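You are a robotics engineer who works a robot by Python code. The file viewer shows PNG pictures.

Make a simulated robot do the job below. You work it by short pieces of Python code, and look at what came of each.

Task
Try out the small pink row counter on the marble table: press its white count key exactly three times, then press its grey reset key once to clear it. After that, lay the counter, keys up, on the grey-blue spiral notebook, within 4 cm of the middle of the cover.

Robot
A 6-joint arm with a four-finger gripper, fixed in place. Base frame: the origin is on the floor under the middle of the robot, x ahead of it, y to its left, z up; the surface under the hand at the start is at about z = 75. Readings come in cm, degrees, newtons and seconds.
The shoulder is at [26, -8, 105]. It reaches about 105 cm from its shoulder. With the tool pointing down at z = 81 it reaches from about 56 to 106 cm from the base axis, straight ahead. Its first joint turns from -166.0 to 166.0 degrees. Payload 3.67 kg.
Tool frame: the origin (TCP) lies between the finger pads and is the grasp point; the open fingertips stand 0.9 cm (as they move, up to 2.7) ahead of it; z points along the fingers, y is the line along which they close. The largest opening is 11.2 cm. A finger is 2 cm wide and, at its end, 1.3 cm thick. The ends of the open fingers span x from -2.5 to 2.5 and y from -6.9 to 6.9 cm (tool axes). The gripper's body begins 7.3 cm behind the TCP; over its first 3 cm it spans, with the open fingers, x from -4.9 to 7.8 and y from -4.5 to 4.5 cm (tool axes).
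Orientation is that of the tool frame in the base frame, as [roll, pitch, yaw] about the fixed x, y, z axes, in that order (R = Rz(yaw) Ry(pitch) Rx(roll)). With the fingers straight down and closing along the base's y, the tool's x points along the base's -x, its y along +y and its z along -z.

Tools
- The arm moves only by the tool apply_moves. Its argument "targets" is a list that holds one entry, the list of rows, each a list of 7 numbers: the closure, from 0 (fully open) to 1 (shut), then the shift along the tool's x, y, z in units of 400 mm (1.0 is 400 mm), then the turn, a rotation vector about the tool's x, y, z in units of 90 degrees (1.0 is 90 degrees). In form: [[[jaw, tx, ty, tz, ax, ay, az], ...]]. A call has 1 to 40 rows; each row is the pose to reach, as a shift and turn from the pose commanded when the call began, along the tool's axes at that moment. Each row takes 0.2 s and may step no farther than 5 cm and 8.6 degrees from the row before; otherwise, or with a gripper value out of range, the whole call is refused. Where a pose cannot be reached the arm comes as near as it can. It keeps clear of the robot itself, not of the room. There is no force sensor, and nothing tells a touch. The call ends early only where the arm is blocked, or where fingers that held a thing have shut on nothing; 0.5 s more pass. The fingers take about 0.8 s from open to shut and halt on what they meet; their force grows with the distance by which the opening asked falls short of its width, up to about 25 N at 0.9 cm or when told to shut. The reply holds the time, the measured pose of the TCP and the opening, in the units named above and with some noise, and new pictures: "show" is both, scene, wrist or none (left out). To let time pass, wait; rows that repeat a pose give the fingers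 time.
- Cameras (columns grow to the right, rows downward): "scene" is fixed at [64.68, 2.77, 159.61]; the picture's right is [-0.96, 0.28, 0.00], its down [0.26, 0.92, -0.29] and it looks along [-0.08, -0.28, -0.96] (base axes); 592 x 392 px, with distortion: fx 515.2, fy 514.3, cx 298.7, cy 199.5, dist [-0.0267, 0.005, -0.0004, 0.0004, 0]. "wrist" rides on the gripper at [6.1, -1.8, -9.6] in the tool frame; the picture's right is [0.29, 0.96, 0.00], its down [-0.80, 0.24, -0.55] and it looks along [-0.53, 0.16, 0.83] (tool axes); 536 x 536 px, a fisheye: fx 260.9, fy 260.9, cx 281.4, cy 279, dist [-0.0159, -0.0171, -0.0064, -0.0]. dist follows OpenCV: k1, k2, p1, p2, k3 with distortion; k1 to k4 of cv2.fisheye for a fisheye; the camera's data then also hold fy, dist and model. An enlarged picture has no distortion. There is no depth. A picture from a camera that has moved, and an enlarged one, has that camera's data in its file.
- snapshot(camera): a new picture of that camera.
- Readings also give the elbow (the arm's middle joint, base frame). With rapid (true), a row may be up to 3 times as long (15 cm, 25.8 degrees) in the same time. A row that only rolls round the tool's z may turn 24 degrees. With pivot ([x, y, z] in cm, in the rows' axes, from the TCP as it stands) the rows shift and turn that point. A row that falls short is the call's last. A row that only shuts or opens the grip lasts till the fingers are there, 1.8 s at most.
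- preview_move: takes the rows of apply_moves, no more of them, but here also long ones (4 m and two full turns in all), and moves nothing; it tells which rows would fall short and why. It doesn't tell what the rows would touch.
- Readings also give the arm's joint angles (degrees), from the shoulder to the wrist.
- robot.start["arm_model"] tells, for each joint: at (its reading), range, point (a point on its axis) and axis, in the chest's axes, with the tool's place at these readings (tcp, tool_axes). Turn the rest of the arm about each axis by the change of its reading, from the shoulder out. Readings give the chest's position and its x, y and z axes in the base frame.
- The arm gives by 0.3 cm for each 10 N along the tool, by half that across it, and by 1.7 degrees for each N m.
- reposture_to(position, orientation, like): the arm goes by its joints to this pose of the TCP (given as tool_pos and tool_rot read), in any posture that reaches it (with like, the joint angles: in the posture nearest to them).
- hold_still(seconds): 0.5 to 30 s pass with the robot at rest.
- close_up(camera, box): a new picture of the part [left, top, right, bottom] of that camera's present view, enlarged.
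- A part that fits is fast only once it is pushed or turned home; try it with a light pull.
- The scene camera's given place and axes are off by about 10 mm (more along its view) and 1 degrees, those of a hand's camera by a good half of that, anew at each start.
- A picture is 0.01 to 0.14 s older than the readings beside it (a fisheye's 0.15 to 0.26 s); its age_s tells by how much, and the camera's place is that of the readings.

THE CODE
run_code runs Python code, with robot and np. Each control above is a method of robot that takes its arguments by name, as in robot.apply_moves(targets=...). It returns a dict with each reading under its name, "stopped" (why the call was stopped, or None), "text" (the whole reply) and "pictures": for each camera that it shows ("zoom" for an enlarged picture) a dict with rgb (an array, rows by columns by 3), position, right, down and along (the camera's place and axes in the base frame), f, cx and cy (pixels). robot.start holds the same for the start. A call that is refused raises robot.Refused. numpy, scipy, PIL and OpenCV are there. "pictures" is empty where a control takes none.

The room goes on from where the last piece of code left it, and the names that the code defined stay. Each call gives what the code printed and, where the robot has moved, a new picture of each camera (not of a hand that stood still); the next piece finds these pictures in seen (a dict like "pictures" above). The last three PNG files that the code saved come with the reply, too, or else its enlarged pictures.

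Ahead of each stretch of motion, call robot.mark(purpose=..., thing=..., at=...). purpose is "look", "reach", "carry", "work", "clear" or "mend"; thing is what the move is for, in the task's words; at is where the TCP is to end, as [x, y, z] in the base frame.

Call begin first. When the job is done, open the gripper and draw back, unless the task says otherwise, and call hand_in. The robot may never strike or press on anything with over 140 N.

Request:
begin()

```text
The code runs in /workdir/runs/start0.
time: 0.0
tool_pos: [55.41, -29.24, 103.05]
tool_rot: [180.0, -0.1, -179.9]
gripper_width: 11.2
joint angles: [24.9, -0.4, 0.0, 129.6, 0.0, 50.8, -24.9]
elbow: [29.39, -9.56, 147.62]
chest position: [26.1, -0.09, 104.96]
chest axes: [[1.0, 0.0, -0.0013], [0.0, 1.0, 0.0008], [0.0013, -0.0008, 1.0]]
at 0 s; pictures: scene, wrist
```

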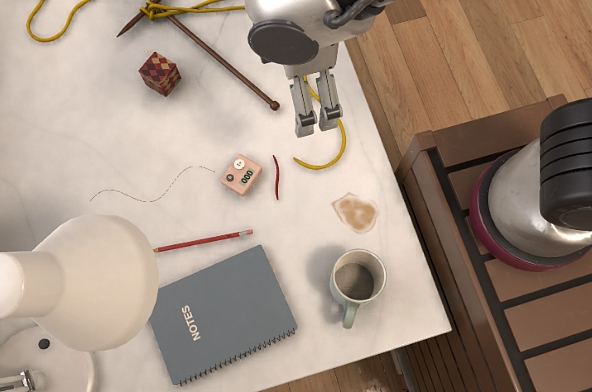

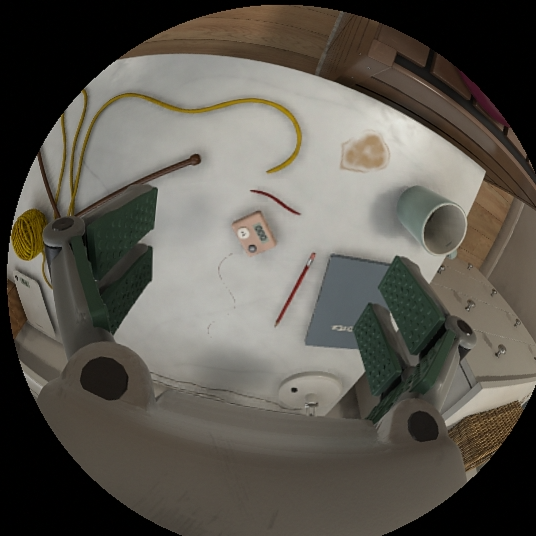

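```python
import cv2, json
from PIL import Image
print({k:v for k,v in robot.start.items() if k not in ('pictures',)})
for k,p in robot.start['pictures'].items():
    print(k,{a:b for a,b in p.items() if a!='rgb'})
zs=robot.close_up(camera='scene',box=[205,140,277,212])
zw=robot.close_up(camera='wrist',box=[218,198,290,270])
for z in (zs,zw):
    print({a:(b if a!='rgb' else b.shape) for a,b in z['pictures']['zoom'].items()})
```

```text
{'stopped': None, 'text': 'time: 0.0\ntool_pos: [55.41, -29.24, 103.05]\ntool_rot: [180.0, -0.1, -179.9]\ngripper_width: 11.2\njoint angles: [24.9, -0.4, 0.0, 129.6, 0.0, 50.8, -24.9]\nelbow: [29.39, -9.56, 147.62]\nchest position: [26.1, -0.09, 104.96]\nchest axes: [[1.0, 0.0, -0.0013], [0.0, 1.0, 0.0008], [0.0013, -0.0008, 1.0]]', 'time': 0.0, 'tool_pos': [55.41, -29.24, 103.05], 'tool_rot': [180.0, -0.1, -179.9], 'gripper_width': 11.2, 'joint angles': [24.9, -0.4, 0.0, 129.6, 0.0, 50.8, -24.9], 'elbow': [29.39, -9.56, 147.62], 'chest position': [26.1, -0.09, 104.96], 'chest axes': [[1.0, 0.0, -0.0013], [0.0, 1.0, 0.0008], [0.0013, -0.0008, 1.0]], 'arm_model': {'at': [24.85, -0.37, 0.0, 129.59, 0.0, 50.76, -24.86], 'range': [[-164.0, 164.0], [-84.0, 118.0], [0.0, 0.0], [2.0, 147.0], [-164.0, 164.0], [-115.0, 115.0], [-172.0, 172.0]], 'point': [[-0.12, -7.93, -14.88], [-0.14, -7.92, 0.12], [-0.23, -7.88, 12.84], [3.2, -9.46, 42.55], [13.96, -14.44, 38.06], [29.05, -29.04, 21.92], [29.06, -29.04, 14.92]], 'axis': [[0.0013, -0.0008, -1.0], [0.4203, 0.9074, -0.0002], [0.0, 0.0, 0.0], [0.4203, 0.9074, -0.0002], [0.7037, -0.3261, -0.6312], [0.4203, 0.9074, -0.0001], [0.0015, -0.0008, -1.0]], 'slides': [False, False, False, False, False, False, False], 'tcp': [29.09, -29.06, -1.73], 'tool_axes': [[-1.0, 0.0, -0.0015], [0.0, 1.0, -0.0008], [0.0015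, -0.0008, -1.0]]}}
scene {'position': array([ 64.68,   2.77, 159.61]), 'right': array([-0.9614,  0.275 ,  0.    ]), 'down': array([ 0.2634,  0.9208, -0.2877]), 'along': array([-0.0791, -0.2766, -0.9577]), 'f': 515.2, 'cx': 298.7, 'cy': 199.5, 'fy': 514.3, 'dist': array([-0.0267,  0.005 , -0.0004,  0.0004,  0.    ]), 'model': 'radial', 'age_s': 0.021}
wrist {'position': array([ 49.26, -31.17, 112.66]), 'right': array([-0.2864,  0.9581,  0.0021]), 'down': array([0.7984, 0.2375, 0.5533]), 'along': array([ 0.5296,  0.1601, -0.833 ]), 'f': 260.9, 'cx': 281.4, 'cy': 279.0, 'fy': 260.9, 'dist': array([-0.0159, -0.0171, -0.0064, -0.    ]), 'model': 'fisheye', 'age_s': 0.236}
{'position': array([ 64.68,   2.77, 159.61]), 'right': array([-0.9614,  0.275 ,  0.    ]), 'down': array([ 0.2634,  0.9208, -0.2877]), 'along': array([-0.0791, -0.2766, -0.9577]), 'f': 2800.6, 'cx': 609.7, 'cy': 324.3, 'age_s': 0.021, 'rgb': (393, 592, 3)}
{'position': array([ 49.26, -31.17, 112.66]), 'right': array([-0.2864,  0.9581,  0.0021]), 'down': array([0.7984, 0.2375, 0.5533]), 'along': array([ 0.5296,  0.1601, -0.833 ]), 'f': 1824.2, 'cx': 471.6, 'cy': 599.1, 'age_s': 0.236, 'rgb': (536, 536, 3)}
at 0 s; pictures: 002_zoom.png, 003_zoom.png
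```

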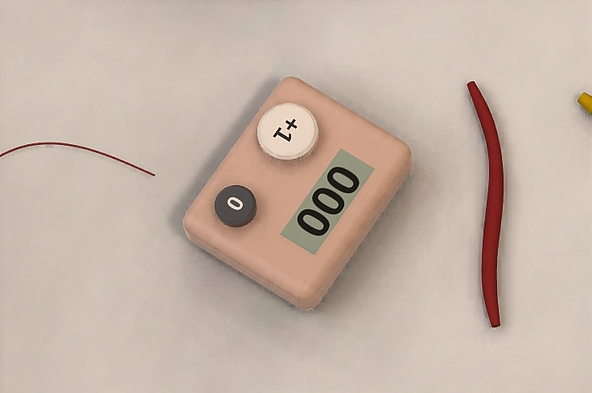

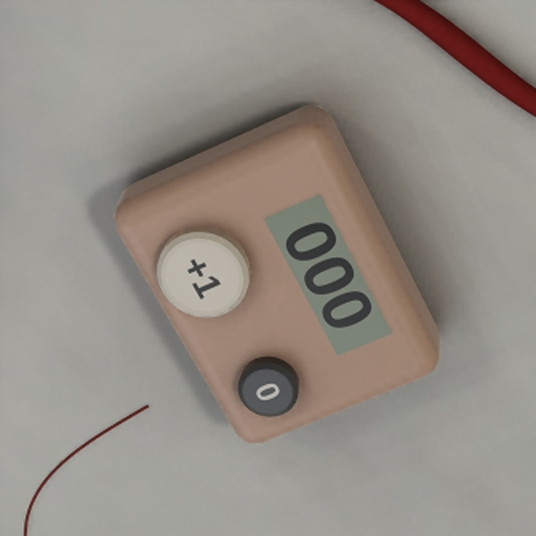

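```python
from scipy.spatial.transform import Rotation as Rot
def ray(p,u,v):
    f=p['f'];fy=p.get('fy',f)
    x=(u-p['cx'])/f;y=(v-p['cy'])/fy
    if p.get('dist') is not None:
        K=np.array([[f,0,p['cx']],[0,fy,p['cy']],[0,0,1.]])
        pt=np.array([[[u,v]]],float)
        if p['model']=='fisheye': x,y=cv2.fisheye.undistortPoints(pt,K,np.array(p['dist']))[0,0]
        else: x,y=cv2.undistortPoints(pt,K,np.array(p['dist']))[0,0]
    d=x*p['right']+y*p['down']+p['along']
    return np.array(p['position']),d/np.linalg.norm(d)
def onz(p,u,v,z):
    o,d=ray(p,u,v);return o+d*(z-o[2])/d[2]
def tri(*rs):
    A=np.zeros((3,3));b=np.zeros(3)
    for o,d in rs:
        M=np.eye(3)-np.outer(d,d);A+=M;b+=M@o
    x=np.linalg.solve(A,b)
    return x,[np.linalg.norm(np.cross(x-o,d)) for o,d in rs]
def proj(p,X):
    X=np.atleast_2d(np.array(X,float))-p['position']
    c=np.stack([X@p['right'],X@p['down'],X@p['along']],1)
    f=p['f'];fy=p.get('fy',f)
    K=np.array([[f,0,p['cx']],[0,fy,p['cy']],[0,0,1.]])
    if p.get('dist') is not None:
        if p['model']=='fisheye': return cv2.fisheye.projectPoints(c[None],np.zeros(3),np.zeros(3),K,np.array(p['dist']))[0][0]
        return cv2.projectPoints(c,np.zeros(3),np.zeros(3),K,np.array(p['dist']))[0][:,0]
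    return (c/c[:,2:])@K.T[:,:2]
np.set_printoptions(precision=2,suppress=True)
S0=zs['pictures']['zoom'];W0=zw['pictures']['zoom']
for n,a,b in [('white',(287,130),(202,276)),('grey',(235,204),(267,391)),('lcd1',(341,149),(265,216)),('lcd2',(375,166),(320,194)),('lcd3',(315,255),(392,335)),('lcd4',(281,234),(338,355)),('thread',(155,175),(148,406))]:
    print(n,tri(ray(S0,*a),ray(W0,*b)))
Ss=robot.start['pictures']['scene'];Ws=robot.start['pictures']['wrist']
for n,a,b in [('needleknob',(275,105),(196,159)),('pencil',(253,232),(313,253)),('nb1',(261,245),(331,255)),('yarnend',(294,158),(268,171)),('tablecorner',(451,330),(485,171)),('redend',(275,155),(251,191)),('redend2',(278,199),(300,214))]:
    print(n,tri(ray(Ss,*a),ray(Ws,*b)))
a=robot.close_up(camera='scene',box=[130,230,320,392])
b=robot.close_up(camera='scene',box=[260,50,380,150])
c=robot.close_up(camera='wrist',box=[270,220,470,420])
```

```text
white (array([ 66.34, -31.6 ,  74.55]), [np.float64(0.7193704539362117), np.float64(0.7193704539362253)])
grey (array([ 68.58, -29.54,  74.77]), [np.float64(0.7534905064271615), np.float64(0.7534905064271561)])
lcd1 (array([ 64.81, -30.63,  74.  ]), [np.float64(0.6674689804722111), np.float64(0.6674689804722076)])
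lcd2 (array([ 63.89, -29.62,  74.22]), [np.float64(0.631916872467371), np.float64(0.6319168724673733)])
lcd3 (array([ 66.55, -27.19,  74.46]), [np.float64(0.7009528110663564), np.float64(0.7009528110663704)])
lcd4 (array([ 67.42, -28.22,  74.41]), [np.float64(0.7130845542236677), np.float64(0.7130845542236794)])
thread (array([ 70.95, -32.13,  72.61]), [np.float64(0.7897739937885185), np.float64(0.7897739937884931)])
needleknob (array([ 56.91, -42.3 ,  71.74]), [np.float64(0.5825674273261294), np.float64(0.5825674273261274)])
pencil (array([ 67.28, -19.35,  72.7 ]), [np.float64(0.7383823625147867), np.float64(0.7383823625148086)])
nb1 (array([ 66.46, -16.49,  73.41]), [np.float64(0.6298758072957199), np.float64(0.6298758072957291)])
yarnend (array([ 56.33, -30.84,  71.38]), [np.float64(0.3820376183368801), np.float64(0.38203761833688293)])
tablecorner (array([39.9 ,  6.08, 73.43]), [np.float64(0.061137236286309925), np.float64(0.061137236286307586)])
redend (array([ 59.78, -32.28,  72.35]), [np.float64(0.7122347032092278), np.float64(0.7122347032092097)])
redend2 (array([ 61.4 , -23.86,  72.41]), [np.float64(0.5477215589552149), np.float64(0.5477215589552138)])
at 0 s; pictures: 004_zoom.png, 005_zoom.png, 006_zoom.png
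```

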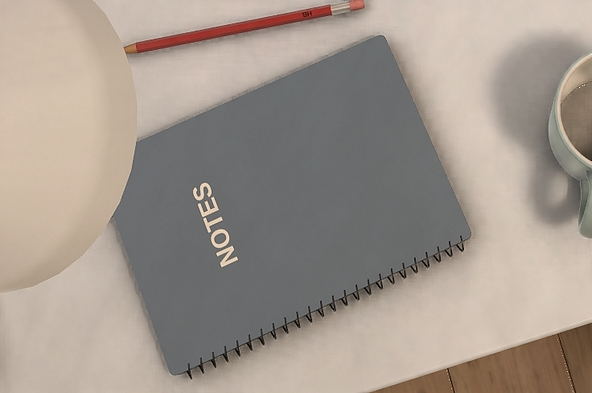

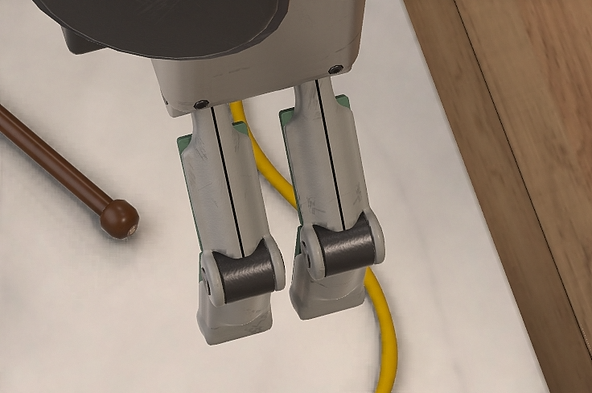

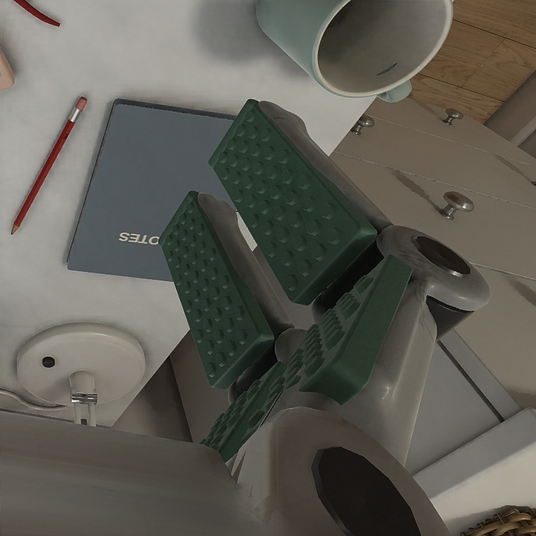

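```python
NB_S=a['pictures']['zoom'];FING_S=b['pictures']['zoom'];NB_W=c['pictures']['zoom']
L1=robot.close_up(camera='scene',box=[0,200,200,392])['pictures']['zoom']
L2=robot.close_up(camera='wrist',box=[265,345,355,435])['pictures']['zoom']
L3=robot.close_up(camera='scene',box=[0,320,108,392])['pictures']['zoom']
```

```text
at 0 s; pictures: 007_zoom.png, 008_zoom.png, 009_zoom.png
```

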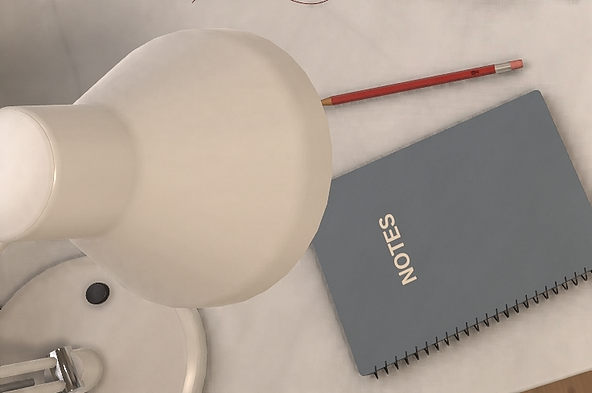

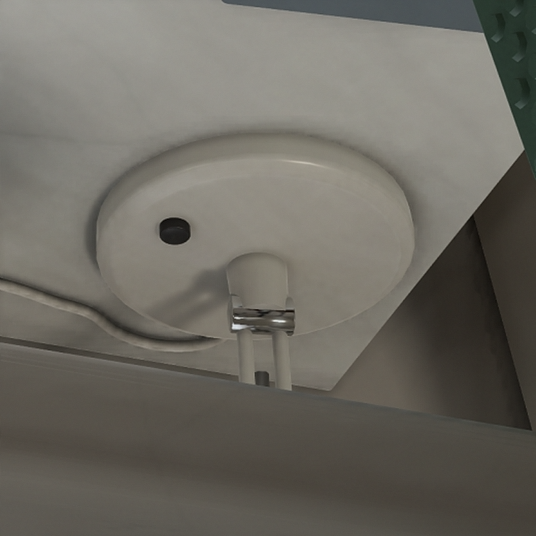

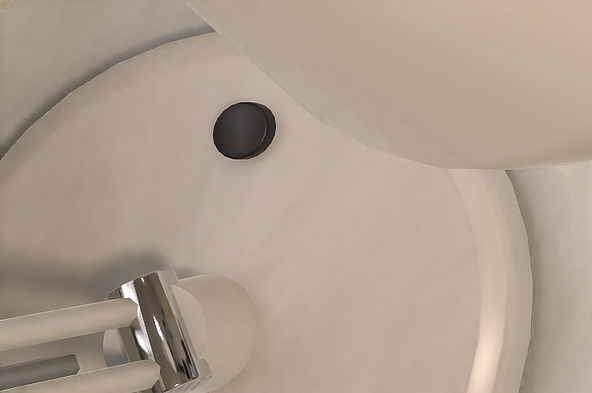

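```python
print('switch',tri(ray(L3,240,131),ray(L2,175,235)))
print('hinge',tri(ray(L3,160,335),ray(L2,263,321)))
print('N of notes',tri(ray(NB_S,202,190),ray(NB_W,124,237)))
for z in (73,75,76):
    c=[onz(NB_S,*q,z) for q in [(383,34),(473,236),(171,377)]]
    print(z,c,np.linalg.norm(c[0]-c[1]),np.linalg.norm(c[1]-c[2]),(c[0]+c[2])/2)
    c=[onz(NB_W,*q,z) for q in [(114,102),(66,269)]]
    print('   w',c,np.linalg.norm(c[0]-c[1]))
for z in (80,):
    print('hinge axis', onz(L3,135,280,z),onz(L3,185,390,z), onz(L2,232,320,z),onz(L2,295,322,z))
for z in (95,100,105,110,115,120):
    print(z,'shade rim right',onz(L1,332,160,z),'top',onz(L1,205,28,z),'bot',onz(L1,205,307,z),'cap',onz(L1,10,172,z+10))
# robot fingers in scene
def Tm(r):
    return Rot.from_euler('xyz',r['tool_rot'],degrees=True).as_matrix(),np.array(r['tool_pos'])
R0,p0=Tm(robot.start)
for q in [(2.5,6.9,0.9),(0.5,6.9,0.9),(-0.5,6.9,.9),(-2.5,6.9,.9)]:
    print(q,proj(FING_S,p0+R0@np.array(q)))
for q in [(2.5,5.6,0.9),(0.5,5.6,0.9),(-0.5,5.6,.9),(-2.5,5.6,.9)]:
    print(q,proj(NB_W,p0+R0@np.array(q)))
```

```text
switch (array([103.64, -10.38,  76.18]), [np.float64(1.0462196978393254), np.float64(1.0462196978393414)])
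hinge (array([105.24,  -5.11,  79.1 ]), [np.float64(1.0853401042363842), np.float64(1.0853401042363682)])
N of notes (array([80.94, -9.48, 74.94]), [np.float64(0.7788876914463421), np.float64(0.778887691446363)])
73 [array([ 65.97, -16.34,  73.  ]), array([63.65, -1.12, 73.  ]), array([85.28,  2.08, 73.  ])] 15.395864928996469 21.871506265053796 [75.63 -7.13 73.  ]
   w [array([ 67.35, -16.72,  73.  ]), array([ 90.23, -13.42,  73.  ])] 23.115582077301454
75 [array([ 65.94, -15.9 ,  75.  ]), array([63.67, -1.03, 75.  ]), array([84.81,  2.1 , 75.  ])] 15.040343281865734 21.36644896762731 [75.37 -6.9  75.  ]
   w [array([ 66.44, -17.45,  75.  ]), array([ 88.16, -14.32,  75.  ])] 21.94989463013547
76 [array([ 65.93, -15.68,  76.  ]), array([63.68, -0.99, 76.  ]), array([84.57,  2.11, 76.  ])] 14.862582458300363 21.113920318914065 [75.25 -6.79 76.  ]
   w [array([ 65.98, -17.82,  76.  ]), array([ 87.13, -14.77,  76.  ])] 21.367050906552493
hinge axis [104.51  -5.79  80.  ] [103.56  -2.55  80.  ] [105.27  -7.92  80.  ] [104.54  -4.74  80.  ]
95 shade rim right [ 79.12 -10.68  95.  ] top [ 85.3  -21.28  95.  ] bot [88.16 -4.16 95.  ] cap [ 93.21 -12.62 105.  ]
100 shade rim right [ 78.01  -9.64 100.  ] top [ 83.71 -19.42 100.  ] bot [ 86.34  -3.62 100.  ] cap [ 90.6  -11.21 110.  ]
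105 shade rim right [ 76.89  -8.6  105.  ] top [ 82.11 -17.56 105.  ] bot [ 84.52  -3.09 105.  ] cap [ 87.99  -9.8  115.  ]
110 shade rim right [ 75.77  -7.56 110.  ] top [ 80.51 -15.69 110.  ] bot [ 82.71  -2.55 110.  ] cap [ 85.38  -8.39 120.  ]
115 shade rim right [ 74.65  -6.52 115.  ] top [ 78.92 -13.83 115.  ] bot [ 80.89  -2.02 115.  ] cap [ 82.76  -6.98 125.  ]
120 shade rim right [ 73.53  -5.48 120.  ] top [ 77.32 -11.97 120.  ] bot [ 79.07  -1.48 120.  ] cap [ 80.15  -5.57 130.  ]
(2.5, 6.9, 0.9) [[354.03 275.83]]
(0.5, 6.9, 0.9) [[292.81 292.08]]
(-0.5, 6.9, 0.9) [[262.08 300.23]]
(-2.5, 6.9, 0.9) [[200.41 316.59]]
(2.5, 5.6, 0.9) [[269.35 100.21]]
(0.5, 5.6, 0.9) [[228.19 162.58]]
(-0.5, 5.6, 0.9) [[210.05 190.08]]
(-2.5, 5.6, 0.9) [[177.74 239.04]]
at 0 s; pictures: none, as the robot has not moved
```

```python
def zoom(cam,box): return robot.close_up(camera=cam,box=[int(round(v)) for v in box])['pictures']['zoom']
T0={}
for i,x in enumerate(range(20,480,110)):
    for j,y in enumerate(range(50,400,110)):
        T0[i,j]=zoom('wrist',[x,y,min(x+130,536),y+130])
FL=zoom('wrist',[95,175,215,295])
FR=zoom('wrist',[335,240,445,350])
PW=zoom('wrist',[195,235,345,385])
```

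```text
at 0 s; pictures: 030_zoom.png, 031_zoom.png, 032_zoom.png
```

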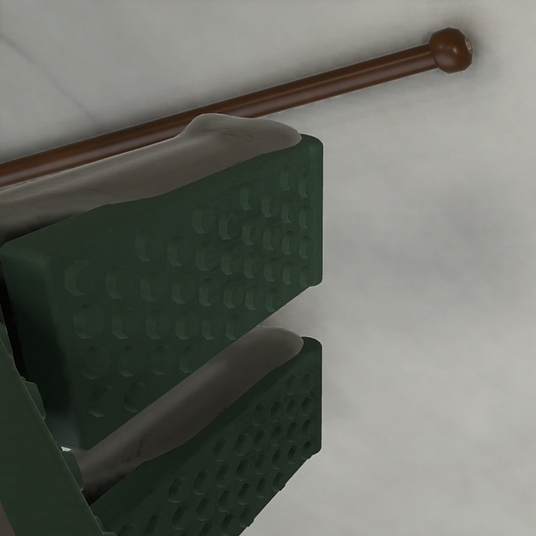

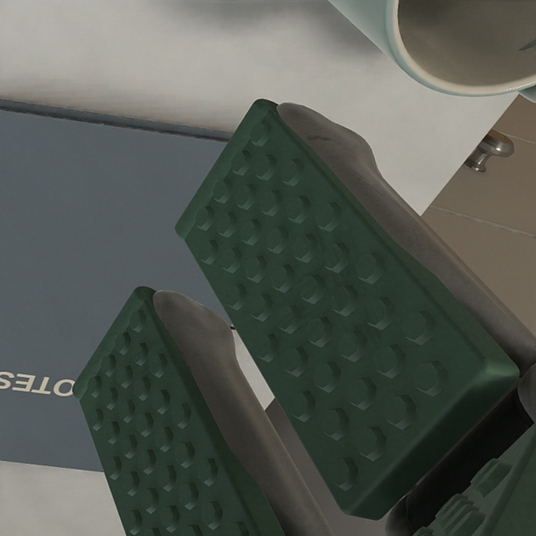

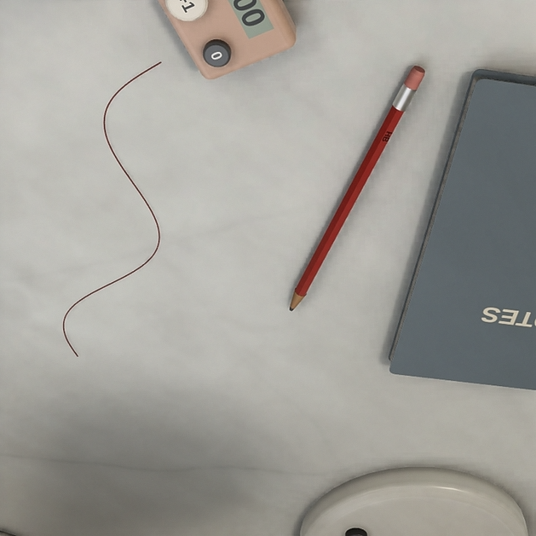

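```python
from scipy.spatial.transform import Slerp
for z in (75,76,77):
    l=[onz(W0,*q,z) for q in [(265,216),(320,194),(392,335),(338,355)]]
    d=(l[2]-l[1])+(l[3]-l[0]);print(z,onz(W0,202,276,z),np.degrees(np.arctan2(d[1],d[0])))
def orient(yang,tilt):
    a=np.radians(yang);t=np.radians(tilt)
    y=np.array([np.cos(a),np.sin(a),0]);xh=np.array([-np.sin(a),np.cos(a),0])
    z=-xh*np.sin(t)+np.array([0,0,-np.cos(t)])
    return np.stack([np.cross(y,z),y,z],1)
cmd={'R':R0.copy(),'p':p0.copy(),'j':0.0}
def rows_from(poses):
    out=[]
    for p,R,j in poses:
        out.append([float(j),*map(float,cmd['R'].T@(p-cmd['p'])/40),*map(float,Rot.from_matrix(cmd['R'].T@R).as_rotvec(degrees=True)/90)])
    return out
def seg(a,b,n,ease=True):
    sl=Slerp([0,1],Rot.from_matrix([a[1],b[1]]));o=[]
    for i in range(1,n+1):
        t=i/n;s=t*t*(3-2*t) if ease else t
        o.append((a[0]+(b[0]-a[0])*s,sl(s).as_matrix(),a[2]+(b[2]-a[2])*min(1,t*1.3)))
    return o
def cur(): return (cmd['p'].copy(),cmd['R'].copy(),cmd['j'])
log=[]
def go(poses,show=None):
    kw={'show':show} if show else {}
    r=robot.apply_moves(targets=[rows_from(poses)],**kw)
    cmd['p'],cmd['R'],cmd['j']=poses[-1][0].copy(),poses[-1][1].copy(),poses[-1][2]
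    log.append(r);print(r['text']);print('stopped',r['stopped'],'cmd',cmd['p'],Rot.from_matrix(cmd['R']).as_euler('xyz',degrees=True))
    return r
C=np.array([2.4,0,2.6])
Rp=orient(42.5,20)
kw_=onz(W0,202,276,76.5)
tgt=np.array([kw_[0],kw_[1],84])-Rp@C
P=seg(cur(),(tgt,Rp,1.0),11)
pv=robot.preview_move(targets=[rows_from(P)]);print(pv['text'])
print(tgt)
```

```text
75 [ 66.67 -32.12  75.  ] 40.33216775393731
76 [ 66.21 -32.1   76.  ] 40.3321677539374
77 [ 65.74 -32.07  77.  ] 40.332167753937426
every row is in reach
[ 66.9  -33.09  87.26]
at 0 s; pictures: scene, wrist
```

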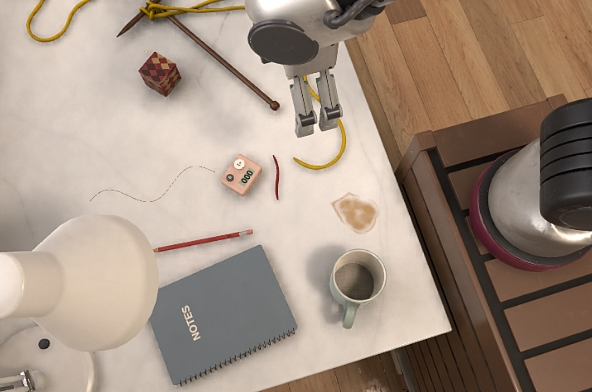

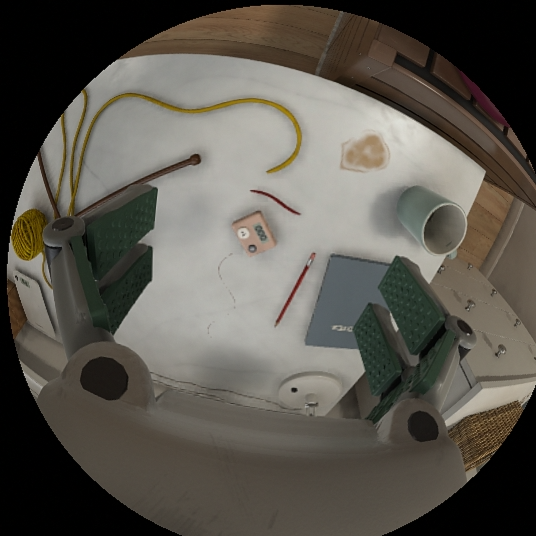

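```python
Rp=orient(41,20)
tgt=np.array([kw_[0],kw_[1],82.5])-Rp@C
robot.mark(purpose='reach',thing='white count key of the row counter',at=[float(v) for v in tgt])
r1=go(seg(cur(),(tgt,Rp,1.0),11))
W1=robot.snapshot(camera='wrist')['pictures']['wrist']
u=proj(W1,[66,-30,75.5])[0];print(u)
Z1=zoom('wrist',[u[0]-70,u[1]-90,u[0]+70,u[1]+50])
u=proj(W1,cmd['p']+Rp@C)[0];print(u)
F1=zoom('wrist',[u[0]-55,u[1]-35,u[0]+55,u[1]+75])
```

```text
time: 3.8
tool_pos: [66.59, -32.91, 85.8]
tool_rot: [179.7, 19.9, 131.0]
gripper_width: 0.0
joint angles: [34.9, 24.0, 0.0, 140.7, -132.3, 6.2, 145.7]
elbow: [43.05, -19.77, 142.09]
joints allow a turn about the tool's z of: [30.0, -320.0]
chest position: [26.11, -0.11, 104.96]
chest axes: [[1.0, 0.0, -0.0014], [0.0, 1.0, 0.001], [0.0014, -0.001, 1.0]]
stopped None cmd [ 66.87 -33.12  85.76] [-180.   20.  131.]
[328.87 140.02]
[298.42 209.44]
at 4 s; pictures: scene, wrist, 037_zoom.png, 038_zoom.png
```

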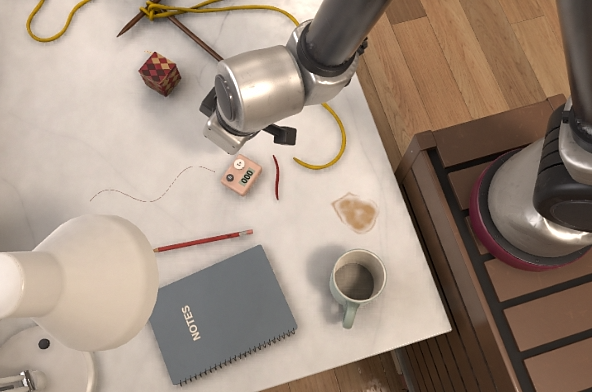

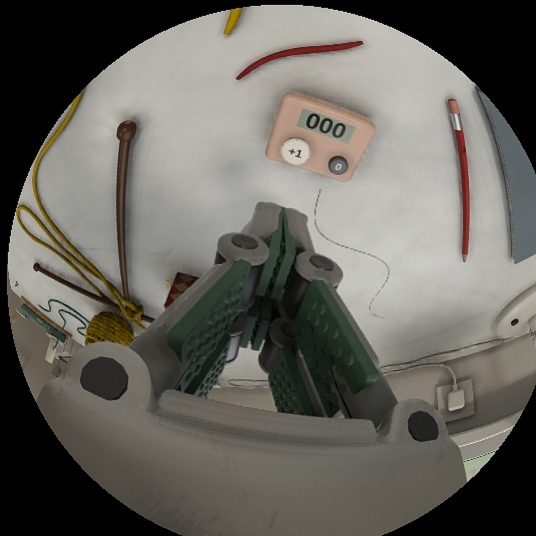

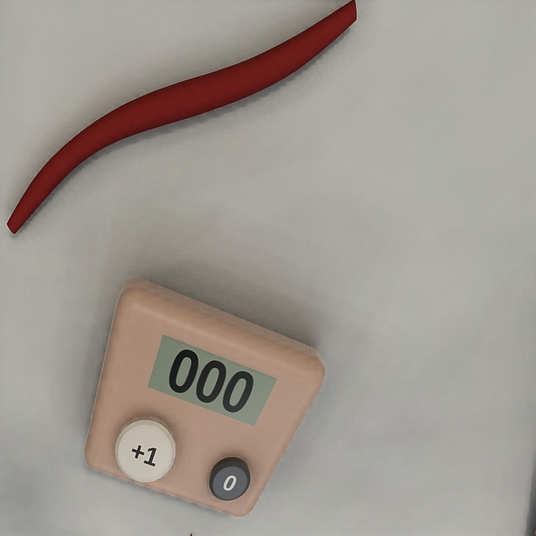

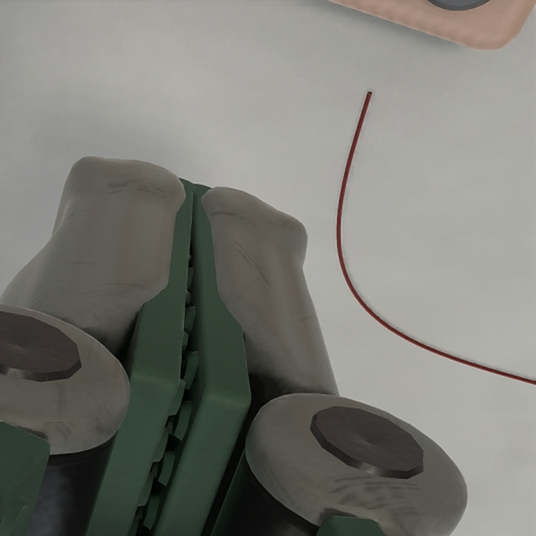

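```python
from scipy.optimize import least_squares
AM=robot.start['arm_model']
CP=np.array(robot.start['chest position']);CA=np.array(robot.start['chest axes']).T
def fk(q,pts=False):
    R=np.eye(3);t=np.zeros(3);J=[]
    for i in range(7):
        ax=np.array(AM['axis'][i]);pt=np.array(AM['point'][i])
        J.append(CP+CA@(R@pt+t))
        if np.linalg.norm(ax)<.5: continue
        Ri=Rot.from_rotvec(ax/np.linalg.norm(ax)*np.radians(q[i]-AM['at'][i])).as_matrix()
        t=t+R@(pt-Ri@pt);R=R@Ri
    p=CP+CA@(R@np.array(AM['tcp'])+t);Rt=CA@R@np.array(AM['tool_axes']).T
    return (p,Rt,J) if pts else (p,Rt)
def ik(p,R,q0):
    def f(q):
        pp,RR=fk(q);return np.r_[pp-p,30*Rot.from_matrix(RR.T@R).as_rotvec(),1e-4*(q-q0)]
    return least_squares(f,np.array(q0,float)).x
q1=np.array(r1['joint angles']);pp,RR=fk(q1);print(pp,Rot.from_matrix(RR).as_euler('xyz',degrees=True))
for tilt in (10,15,20,25,30):
    q=q1.copy();print('tilt',tilt)
    Rn=orient(41,tilt)
    for p,R,j in seg(cur(),(np.array([kw_[0],kw_[1],76])-Rn@C,Rn,1),4,False):
        q=ik(p,R,q);print('  ',q)
Z1b=zoom('wrist',[258,78,383,203])
Z1c=zoom('wrist',[340,200,536,396])
Z1d=zoom('wrist',[90,10,270,190])
```

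```text
[ 66.46 -32.93  86.09] [179.82  19.99 131.03]
tilt 10
   [  34.35   27.33    0.    138.96 -126.86    5.44  140.96]
   [  33.83   29.87    0.    137.88 -120.15    4.48  134.89]
   [  32.66   32.39   -0.    136.81 -109.29    3.69  125.29]
   [ 29.69  34.97  -0.   135.4  -87.06   3.29 106.08]
tilt 15
   [  35.25   27.31    0.    138.88 -135.44    6.24  148.64]
   [  35.85   29.85    0.    137.6  -139.07    5.98  151.77]
   [  36.35   32.37    0.    136.26 -142.15    5.72  154.43]
   [  36.77   34.89   -0.    134.87 -144.74    5.43  156.66]
tilt 20
   [  35.81   27.3     0.    138.91 -141.95    7.26  154.59]
   [  36.55   29.81    0.    137.85 -149.63    8.37  161.6 ]
   [  36.99   32.32    0.    136.91 -155.13    9.72  166.74]
   [  37.26   34.82   -0.    136.07 -159.12   11.23  170.52]
tilt 25
   [  36.13   27.29   -0.    139.08 -146.93    8.49  159.23]
   [  36.7    29.8    -0.    138.59 -155.73   11.42  167.54]
   [  36.86   32.37   -0.    138.47 -160.83   14.91  172.55]
   [  36.86   35.02   -0.    138.5  -163.95   18.71  175.78]
tilt 30
   [  36.3    27.28   -0.    139.36 -150.76    9.9   162.87]
   [  36.6    29.87   -0.    139.65 -159.4    14.92  171.3 ]
   [  36.49   32.66   -0.    140.37 -163.63   20.75  175.76]
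   [  36.24   35.7    -0.    141.17 -165.93   26.96  178.49]
at 4 s; pictures: 040_zoom.png, 041_zoom.png, 042_zoom.png
```

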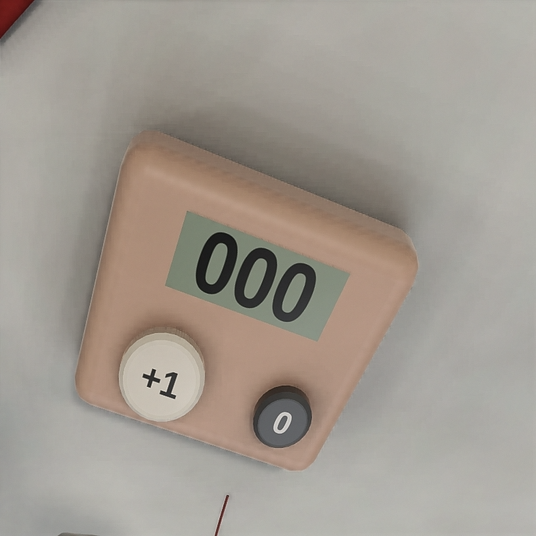

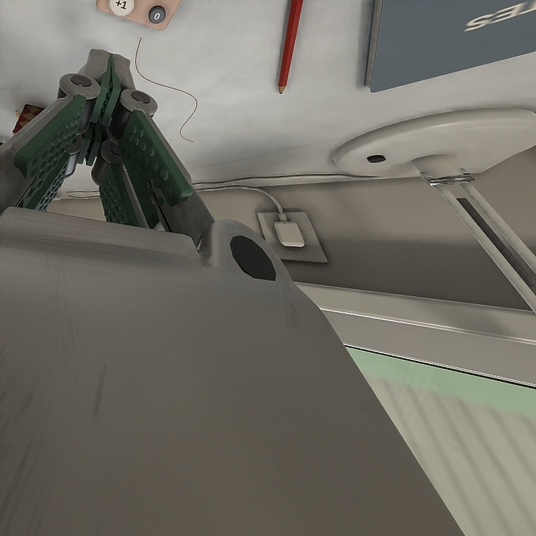

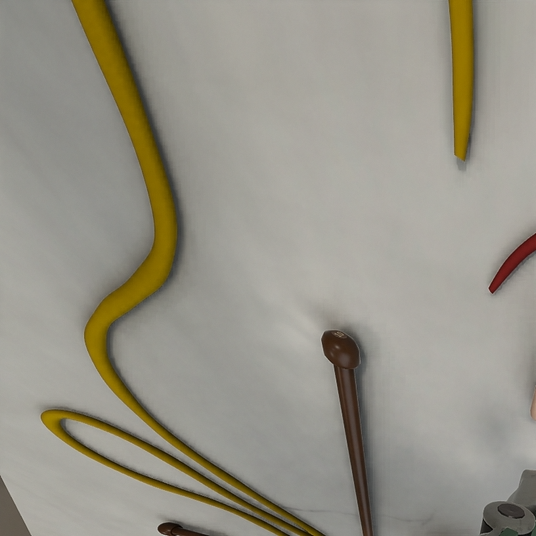

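```python
obs={
'plus':[(W0,0,197,267),(Z1b,1,151,380),(S0,'s',291,125)],
'white':[(W0,0,202,276),(Z1b,1,162,380),(S0,'s',287,130)],
'grey':[(W0,0,267,391.5),(Z1b,1,282,423),(S0,'s',235,203.5)],
'l1':[(W0,0,265,216),(Z1b,1,166,286),(S0,'s',341,149)],
'l2':[(W0,0,320,194),(Z1b,1,187,211),(S0,'s',375,166)],
'l3':[(W0,0,392,335),(Z1b,1,350,271),(S0,'s',315,255)],
'l4':[(W0,0,338,355),(Z1b,1,317,341),(S0,'s',281,234)],
'th1':[(W0,0,148,406),(Z1b,1,228,495),(S0,'s',155,175)],
'th2':[(PW,0,78,356),(Z1c,1,193,142),(Ss,'s',90,200.5)],
'pen':[(PW,0,291,311),(Z1c,1,280,94)],
'nbc':[(PW,0,390,373),(Z1c,1,371,92)],
'nb1':[(PW,0,472,77),(NB_S,'s',383,34)],
'S':[(PW,0,492,315),(NB_S,'s',202,190)],
'sw':[(L2,0,175,235),(Z1c,1,376,159),(L3,'s',240,131)],
'hinge':[(L2,0,263,321),(Z1c,1,451,180),(L3,'s',160,335)],
'knob':[(FL,0,451,50),(Z1d,1,340,349),(FING_S,'s',119,219)],
'r1':[(Ws,0,251,191),(Z1,1,13,231),(S0,'s',471,82)],
'r2':[(Ws,0,300,214),(Z1,1,355,10),(S0,'s',495,326)],
}
views={0:Tm(robot.start),1:Tm(r1)}
fing=[(FL,0,(2.5,-1),(322,138)),(FL,0,(.5,-1),(322,286)),(FL,0,(-.5,-1),(321,340)),(FL,0,(-2.5,-1),(321,452)),
      (FR,0,(2.5,1),(257,98)),(FR,0,(.5,1),(175,232)),(FR,0,(-.5,1),(138,287)),(FR,0,(-2.5,1),(73,394))]
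def camR(p): return np.stack([p['right'],p['down'],p['along']],1)
for p in (Ws,W0,PW,FL,FR,L2): print(p['position'],np.round(p['along'],4).tolist())
for p in (W1,Z1,F1,Z1b,Z1c,Z1d): print(p['position'],np.round(p['along'],4).tolist())
campose={0:[Ws,W0,PW,FL,FR,L2]+list(T0.values()),1:[W1,Z1,F1,Z1b,Z1c,Z1d],'s':[Ss]}
def avg(L): return Rot.from_matrix([camR(p) for p in L]).mean().as_matrix(),np.mean([p['position'] for p in L],0)
CM={k:avg(v) for k,v in campose.items()}
Rct=R0.T@camR(Ws);tct=R0.T@(Ws['position']-p0);print(tct,Rct)
R1_,p1_=Tm(r1);print(R1_.T@(W1['position']-p1_))
def cdir(p,u,v): return np.linalg.solve(camR(p),ray(p,u,v)[1])
def BA(obs,fing,closed=[]):
    names=list(obs);vk=[k for k in CM if k!='s']
    D={n:[(k,cdir(p,u,v),max(1.5/p['f'],0.0008)) for p,k,u,v in obs[n]] for n in names}
    X0=np.array([tri(*[ray(p,u,v) for p,k,u,v in obs[n]])[0] for n in names])
    def pose(x,k):
        R,t=CM[k]
        if k=='s': e=x[6:12]
        else: e=x[:6]+x[16+6*vk.index(k):22+6*vk.index(k)]
        return R@Rot.from_rotvec(e[3:],degrees=True).as_matrix(),t+R@e[:3]
    n0=16+6*len(vk)
    def f(x):
        r=[x[:3]/.4,x[3:6]/.5,x[6:9]/1.,x[9:12]/.8,(x[12:16]-[5.6,.9,2.7,1])/[.15,.1,.15,.02]]
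        for i in range(len(vk)): r+= [x[16+6*i:19+6*i]/.04,x[19+6*i:22+6*i]/.08]
        PS={k:pose(x,k) for k in CM}
        for i,n in enumerate(names):
            X=x[n0+3*i:n0+3*i+3]
            for k,d,s in D[n]:
                R,t=PS[k];c=R.T@(X-t);r.append((c/np.linalg.norm(c)-d)/s)
        Rc=Rct@Rot.from_rotvec(x[3:6],degrees=True).as_matrix();tc=tct+Rct@x[:3]
        for p,k,(fx,sg),uv in fing:
            c=Rc.T@(np.array([fx*x[15],sg*x[12],x[13]])-tc);r.append((c/np.linalg.norm(c)-cdir(p,*uv))/.005)
        for p,uv in closed:
            c=Rc.T@(np.array([2.5*x[15],0,x[14]])-tc);r.append((c/np.linalg.norm(c)-cdir(p,*uv))/.005)
        return np.concatenate(r)
    x=np.r_[np.zeros(12),5.6,.9,2.7,1,np.zeros(6*len(vk)),X0.ravel()]
    s=least_squares(f,x,loss='soft_l1');x=s.x
    sd=np.sqrt(np.diag(np.linalg.inv(s.jac.T@s.jac)))
    print('cost',s.cost,'he',x[:6],'scene',x[6:12],'fing',x[12:16])
    PT={}
    for i,n in enumerate(names): PT[n]=x[n0+3*i:n0+3*i+3];print(n,PT[n],sd[n0+3*i:n0+3*i+3])
    return x,PT
xb,PT=BA(obs,fing,[(F1,(195,181))])
```

```text
[ 49.26 -31.17 112.66] [0.5296, 0.1601, -0.833]
[ 49.26 -31.17 112.66] [0.5296, 0.1601, -0.833]
[ 49.26 -31.17 112.66] [0.5296, 0.1601, -0.833]
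[ 49.26 -31.17 112.66] [0.5296, 0.1601, -0.833]
[ 49.26 -31.17 112.66] [0.5296, 0.1601, -0.833]
[ 49.26 -31.17 112.66] [0.5296, 0.1601, -0.833]
[ 59.34 -27.58  92.95] [0.6367, -0.484, -0.6003]
[ 59.34 -27.58  92.95] [0.6367, -0.484, -0.6003]
[ 59.34 -27.58  92.95] [0.6367, -0.484, -0.6003]
[ 59.34 -27.58  92.95] [0.6367, -0.484, -0.6003]
[ 59.34 -27.58  92.95] [0.6367, -0.484, -0.6003]
[ 59.34 -27.58  92.95] [0.6367, -0.484, -0.6003]
[ 6.17 -1.92 -9.6 ] [[ 0.28 -0.8  -0.53]
 [ 0.96  0.24  0.16]
 [-0.   -0.55  0.83]]
[ 5.82 -1.92 -9.72]
cost 10.673224576963936 he [ 0.77  0.09  0.2   0.13 -0.24 -0.61] scene [-0.31 -0.62  0.14  0.62  0.14  0.4 ] fing [5.69 0.89 2.67 1.01]
plus [ 65.3  -31.66  77.55] [0.14 0.12 0.26]
white [ 65.47 -31.51  77.48] [0.14 0.12 0.25]
grey [ 67.64 -29.61  77.53] [0.16 0.12 0.27]
l1 [ 64.01 -30.59  77.09] [0.14 0.12 0.27]
l2 [ 63.12 -29.62  77.29] [0.14 0.11 0.27]
l3 [ 65.67 -27.38  77.24] [0.16 0.11 0.29]
l4 [ 66.52 -28.36  77.19] [0.16 0.12 0.28]
th1 [ 69.93 -32.07  75.4 ] [0.17 0.14 0.28]
th2 [ 91.74 -32.96  75.49] [0.48 0.23 0.45]
pen [ 83.75 -21.37  75.77] [0.93 0.29 0.94]
nbc [ 86.59 -14.1   76.17] [0.95 0.45 0.89]
nb1 [ 65.79 -17.37  76.08] [0.23 0.15 0.39]
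S [ 79.79 -10.35  76.62] [0.32 0.2  0.43]
sw [102.08 -11.13  77.57] [0.52 0.25 0.44]
hinge [103.71  -5.95  80.27] [0.56 0.28 0.44]
knob [ 56.54 -41.09  76.3 ] [0.12 0.16 0.31]
r1 [ 59.42 -32.15  75.79] [0.13 0.19 0.52]
r2 [ 60.83 -24.08  75.51] [0.15 0.12 0.31]
at 4 s; pictures: none, as the robot has not moved
```

```python
def toolpose(W):
    R=Rot.from_matrix(camR(W)@Rct.T).as_matrix();return R,W['position']-R@tct
Rn,pn=toolpose(W1);print(pn,Rot.from_matrix(Rn).as_euler('xyz',degrees=True),cmd['p'])
d=PT['l3']-PT['l2']+PT['l4']-PT['l1'];print('ang',np.degrees(np.arctan2(d[1],d[0])))
C=np.array([2.45,0,2.65])
def fix(p,k):
    q=dict(p);e=xb[6:12] if k=='s' else xb[:6]
    R=camR(p);q['position']=p['position']+R@e[:3];R=R@Rot.from_rotvec(e[3:],degrees=True).as_matrix()
    q['right'],q['down'],q['along']=R.T;return q
nbs=fix(NB_S,'s');c=[onz(nbs,*q,76.3) for q in [(383,34),(473,236),(171,377)]];NBC=(c[0]+c[2])/2;print(c,NBC)
l1=fix(L1,'s');l3=fix(L3,'s')
print('hinge',onz(l3,135,280,80.3),onz(l3,185,390,80.3))
for z in (100,105,110,115):
    print(z,'rim right',onz(l1,332,160,z),'centre',(onz(l1,205,28,z)+onz(l1,205,307,z))/2)
for tilt in (18,20,22):
    q=q1.copy();print('tilt',tilt);Rn=orient(41,tilt)
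    for X in [PT['white']+[0,0,1.2],PT['white']-[0,0,.5],PT['grey']-[0,0,.5],[65.2,-29,75.5],[65.2,-29,81],[68,-23,82],[71,-16,82],[74,-7.5,80],[74,-7.5,76.6]]:
        q=ik(np.array(X)-Rn@C,Rn,q);J=fk(q,True)[2];print('  ',q,'wrist',J[5],'elbow',J[3])
```

```text
[ 66.77 -33.14  86.04] [179.97  19.98 131.25] [ 66.87 -33.12  85.76]
ang 41.43267324361313
[array([ 65.64, -17.23,  76.3 ]), array([63.5 , -2.53, 76.3 ]), array([84.34,  0.41, 76.3 ])] [74.99 -8.41 76.3 ]
hinge [104.16  -7.56  80.3 ] [103.22  -4.33  80.3 ]
100 rim right [ 77.87 -11.08 100.  ] centre [ 84.88 -13.02 100.  ]
105 rim right [ 76.77  -9.97 105.  ] centre [ 83.2  -11.76 105.  ]
110 rim right [ 75.68  -8.87 110.  ] centre [ 81.52 -10.49 110.  ]
115 rim right [ 74.58  -7.77 115.  ] centre [ 79.83  -9.23 115.  ]
tilt 18
   [  36.32   30.24    0.    138.05 -146.53    7.05  158.79] wrist [ 61.68 -27.12 104.45] elbow [ 45.96 -22.71 139.68]
   [  36.91   32.89    0.    136.91 -153.42    8.29  165.16] wrist [ 61.67 -27.12 102.75] elbow [ 47.06 -23.87 138.5 ]
   [  32.1    33.2     0.    136.54 -143.63    8.7   160.05] wrist [ 63.84 -25.22 102.79] elbow [ 48.47 -22.14 138.35]
   [  34.42   34.48    0.    138.46 -156.65   11.3   170.94] wrist [ 61.4  -24.61 101.27] elbow [ 48.49 -23.45 137.75]
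   [  32.04   25.65    0.    141.96 -133.31    7.1   149.68] wrist [ 61.4  -24.61 106.77] elbow [ 44.58 -19.67 141.56]
   [  18.54   24.17    0.    143.08 -107.78    9.46  137.22] wrist [ 64.2  -18.61 107.77] elbow [ 45.89 -14.7  142.11]
   [  4.35  25.39   0.   140.72 -86.13  12.57 129.24] wrist [ 67.2  -11.61 107.77] elbow [ 47.7   -9.67 141.66]
   [ -8.72  30.41   0.   135.38 -74.34  15.74 130.15] wrist [ 70.2   -3.11 105.77] elbow [ 50.6   -4.23 139.61]
   [ -5.73  34.77   0.   135.58 -93.8   14.64 147.28] wrist [ 70.2   -3.11 102.37] elbow [ 53.3   -5.27 137.61]
tilt 20
   [  36.6    30.21   -0.    138.47 -152.89    9.26  164.85] wrist [ 61.09 -26.45 104.23] elbow [ 45.87 -22.8  139.69]
   [  36.95   32.87   -0.    137.57 -157.72   10.83  169.41] wrist [ 61.09 -26.44 102.53] elbow [ 47.04 -23.87 138.51]
   [  32.25   33.19   -0.    137.08 -149.05   11.03  165.3 ] wrist [ 63.26 -24.54 102.58] elbow [ 48.43 -22.19 138.36]
   [  34.25   34.5    -0.    139.35 -159.15   14.14  173.62] wrist [ 60.81 -23.94 101.05] elbow [ 48.55 -23.39 137.74]
   [  32.73   25.62   -0.    142.21 -142.12    8.97  157.79] wrist [ 60.81 -23.94 106.55] elbow [ 44.43 -19.88 141.57]
   [  19.63   24.08   -0.    143.63 -118.57   11.    146.88] wrist [ 63.62 -17.94 107.55] elbow [ 45.71 -15.06 142.15]
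   [  5.29  25.2   -0.   141.74 -96.93  13.77 139.06] wrist [ 66.62 -10.94 107.55] elbow [ 47.56 -10.01 141.73]
   [ -8.37  30.26  -0.   136.51 -83.02  16.86 138.43] wrist [ 69.62  -2.44 105.55] elbow [ 50.53  -4.4  139.67]
   [ -5.72  34.77  -0.   136.28 -99.99  16.46 153.42] wrist [ 69.62  -2.44 102.15] elbow [ 53.3   -5.27 137.61]
tilt 22
   [  36.63   30.2     0.    139.16 -156.99   11.83  168.91] wrist [ 60.5  -25.78 103.98] elbow [ 45.86 -22.81 139.7 ]
   [  36.86   32.89    0.    138.44 -160.52   13.64  172.3 ] wrist [ 60.5  -25.77 102.28] elbow [ 47.08 -23.84 138.5 ]
   [  32.19   33.21    0.    137.82 -152.72   13.65  169.02] wrist [ 62.67 -23.87 102.33] elbow [ 48.46 -22.17 138.35]
   [  34.     34.59    0.    140.34 -160.84   17.15  175.57] wrist [ 60.23 -23.27 100.8 ] elbow [ 48.65 -23.32 137.7 ]
   [  32.97   25.61    0.    142.72 -147.97   11.23  163.38] wrist [ 60.23 -23.27 106.3 ] elbow [ 44.37 -19.95 141.57]
   [  20.13   24.05    0.    144.17 -126.16   12.93  153.92] wrist [ 63.03 -17.27 107.3 ] elbow [ 45.63 -15.22 142.15]
   [   5.77   25.13    0.    142.53 -105.     15.4   146.6 ] wrist [ 66.03 -10.27 107.3 ] elbow [ 47.49 -10.19 141.75]
   [ -8.27  30.22   0.   137.39 -89.85  18.36 145.1 ] wrist [ 69.03  -1.77 105.3 ] elbow [ 50.52  -4.44 139.69]
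   [  -5.96   34.84    0.    136.9  -104.61   18.47  158.25] wrist [ 69.03  -1.77 101.9 ] elbow [ 53.33  -5.16 137.58]
at 4 s; pictures: none, as the robot has not moved
```

```python
# offset between the commanded pose and the camera-based frame (half trusted: it holds reading noise)
off=0.5*(cmd['p']-pn)
tgt=PT['white']+[0,0,1.2]-Rp@C+off
robot.mark(purpose='reach',thing='white count key of the row counter',at=[float(v) for v in tgt])
r2=go(seg(cur(),(tgt,Rp,1.0),4))
W2=robot.snapshot(camera='wrist')['pictures']['wrist']
print(toolpose(W2)[1],Rot.from_matrix(toolpose(W2)[0]).as_euler('xyz',degrees=True))
Z2c=zoom('wrist',[350,220,536,406])
Z2=zoom('wrist',[235,90,405,260])
Z2z=zoom('wrist',[240,145,330,235])
for n in ('white','plus','grey','l1','l2','l3','l4','th1'): print(n,proj(fix(Z2,2),PT[n]))
```

```text
time: 5.1
tool_pos: [66.39, -32.4, 82.01]
tool_rot: [179.8, 20.0, 131.0]
gripper_width: 0.0
joint angles: [36.7, 29.7, 0.0, 138.9, -154.1, 9.2, 166.0]
elbow: [45.48, -22.76, 139.65]
joints allow a turn about the tool's z of: [10.0, -340.0]
chest position: [26.11, -0.12, 104.96]
chest axes: [[1.0, 0.0, -0.0015], [0.0, 1.0, 0.0011], [0.0015, -0.0011, 1.0]]
stopped None cmd [ 66.44 -32.55  81.87] [180.  20. 131.]
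[ 66.37 -32.48  81.95] [-179.88   19.84  131.3 ]
white [[148.87 392.61]]
plus [[139.03 391.29]]
grey [[263.29 429.58]]
l1 [[150.44 310.75]]
l2 [[167.18 251.82]]
l3 [[327.07 307.21]]
l4 [[295.75 361.4 ]]
th1 [[216.79 470.29]]
at 5 s; pictures: scene, wrist, 045_zoom.png, 046_zoom.png, 047_zoom.png
```

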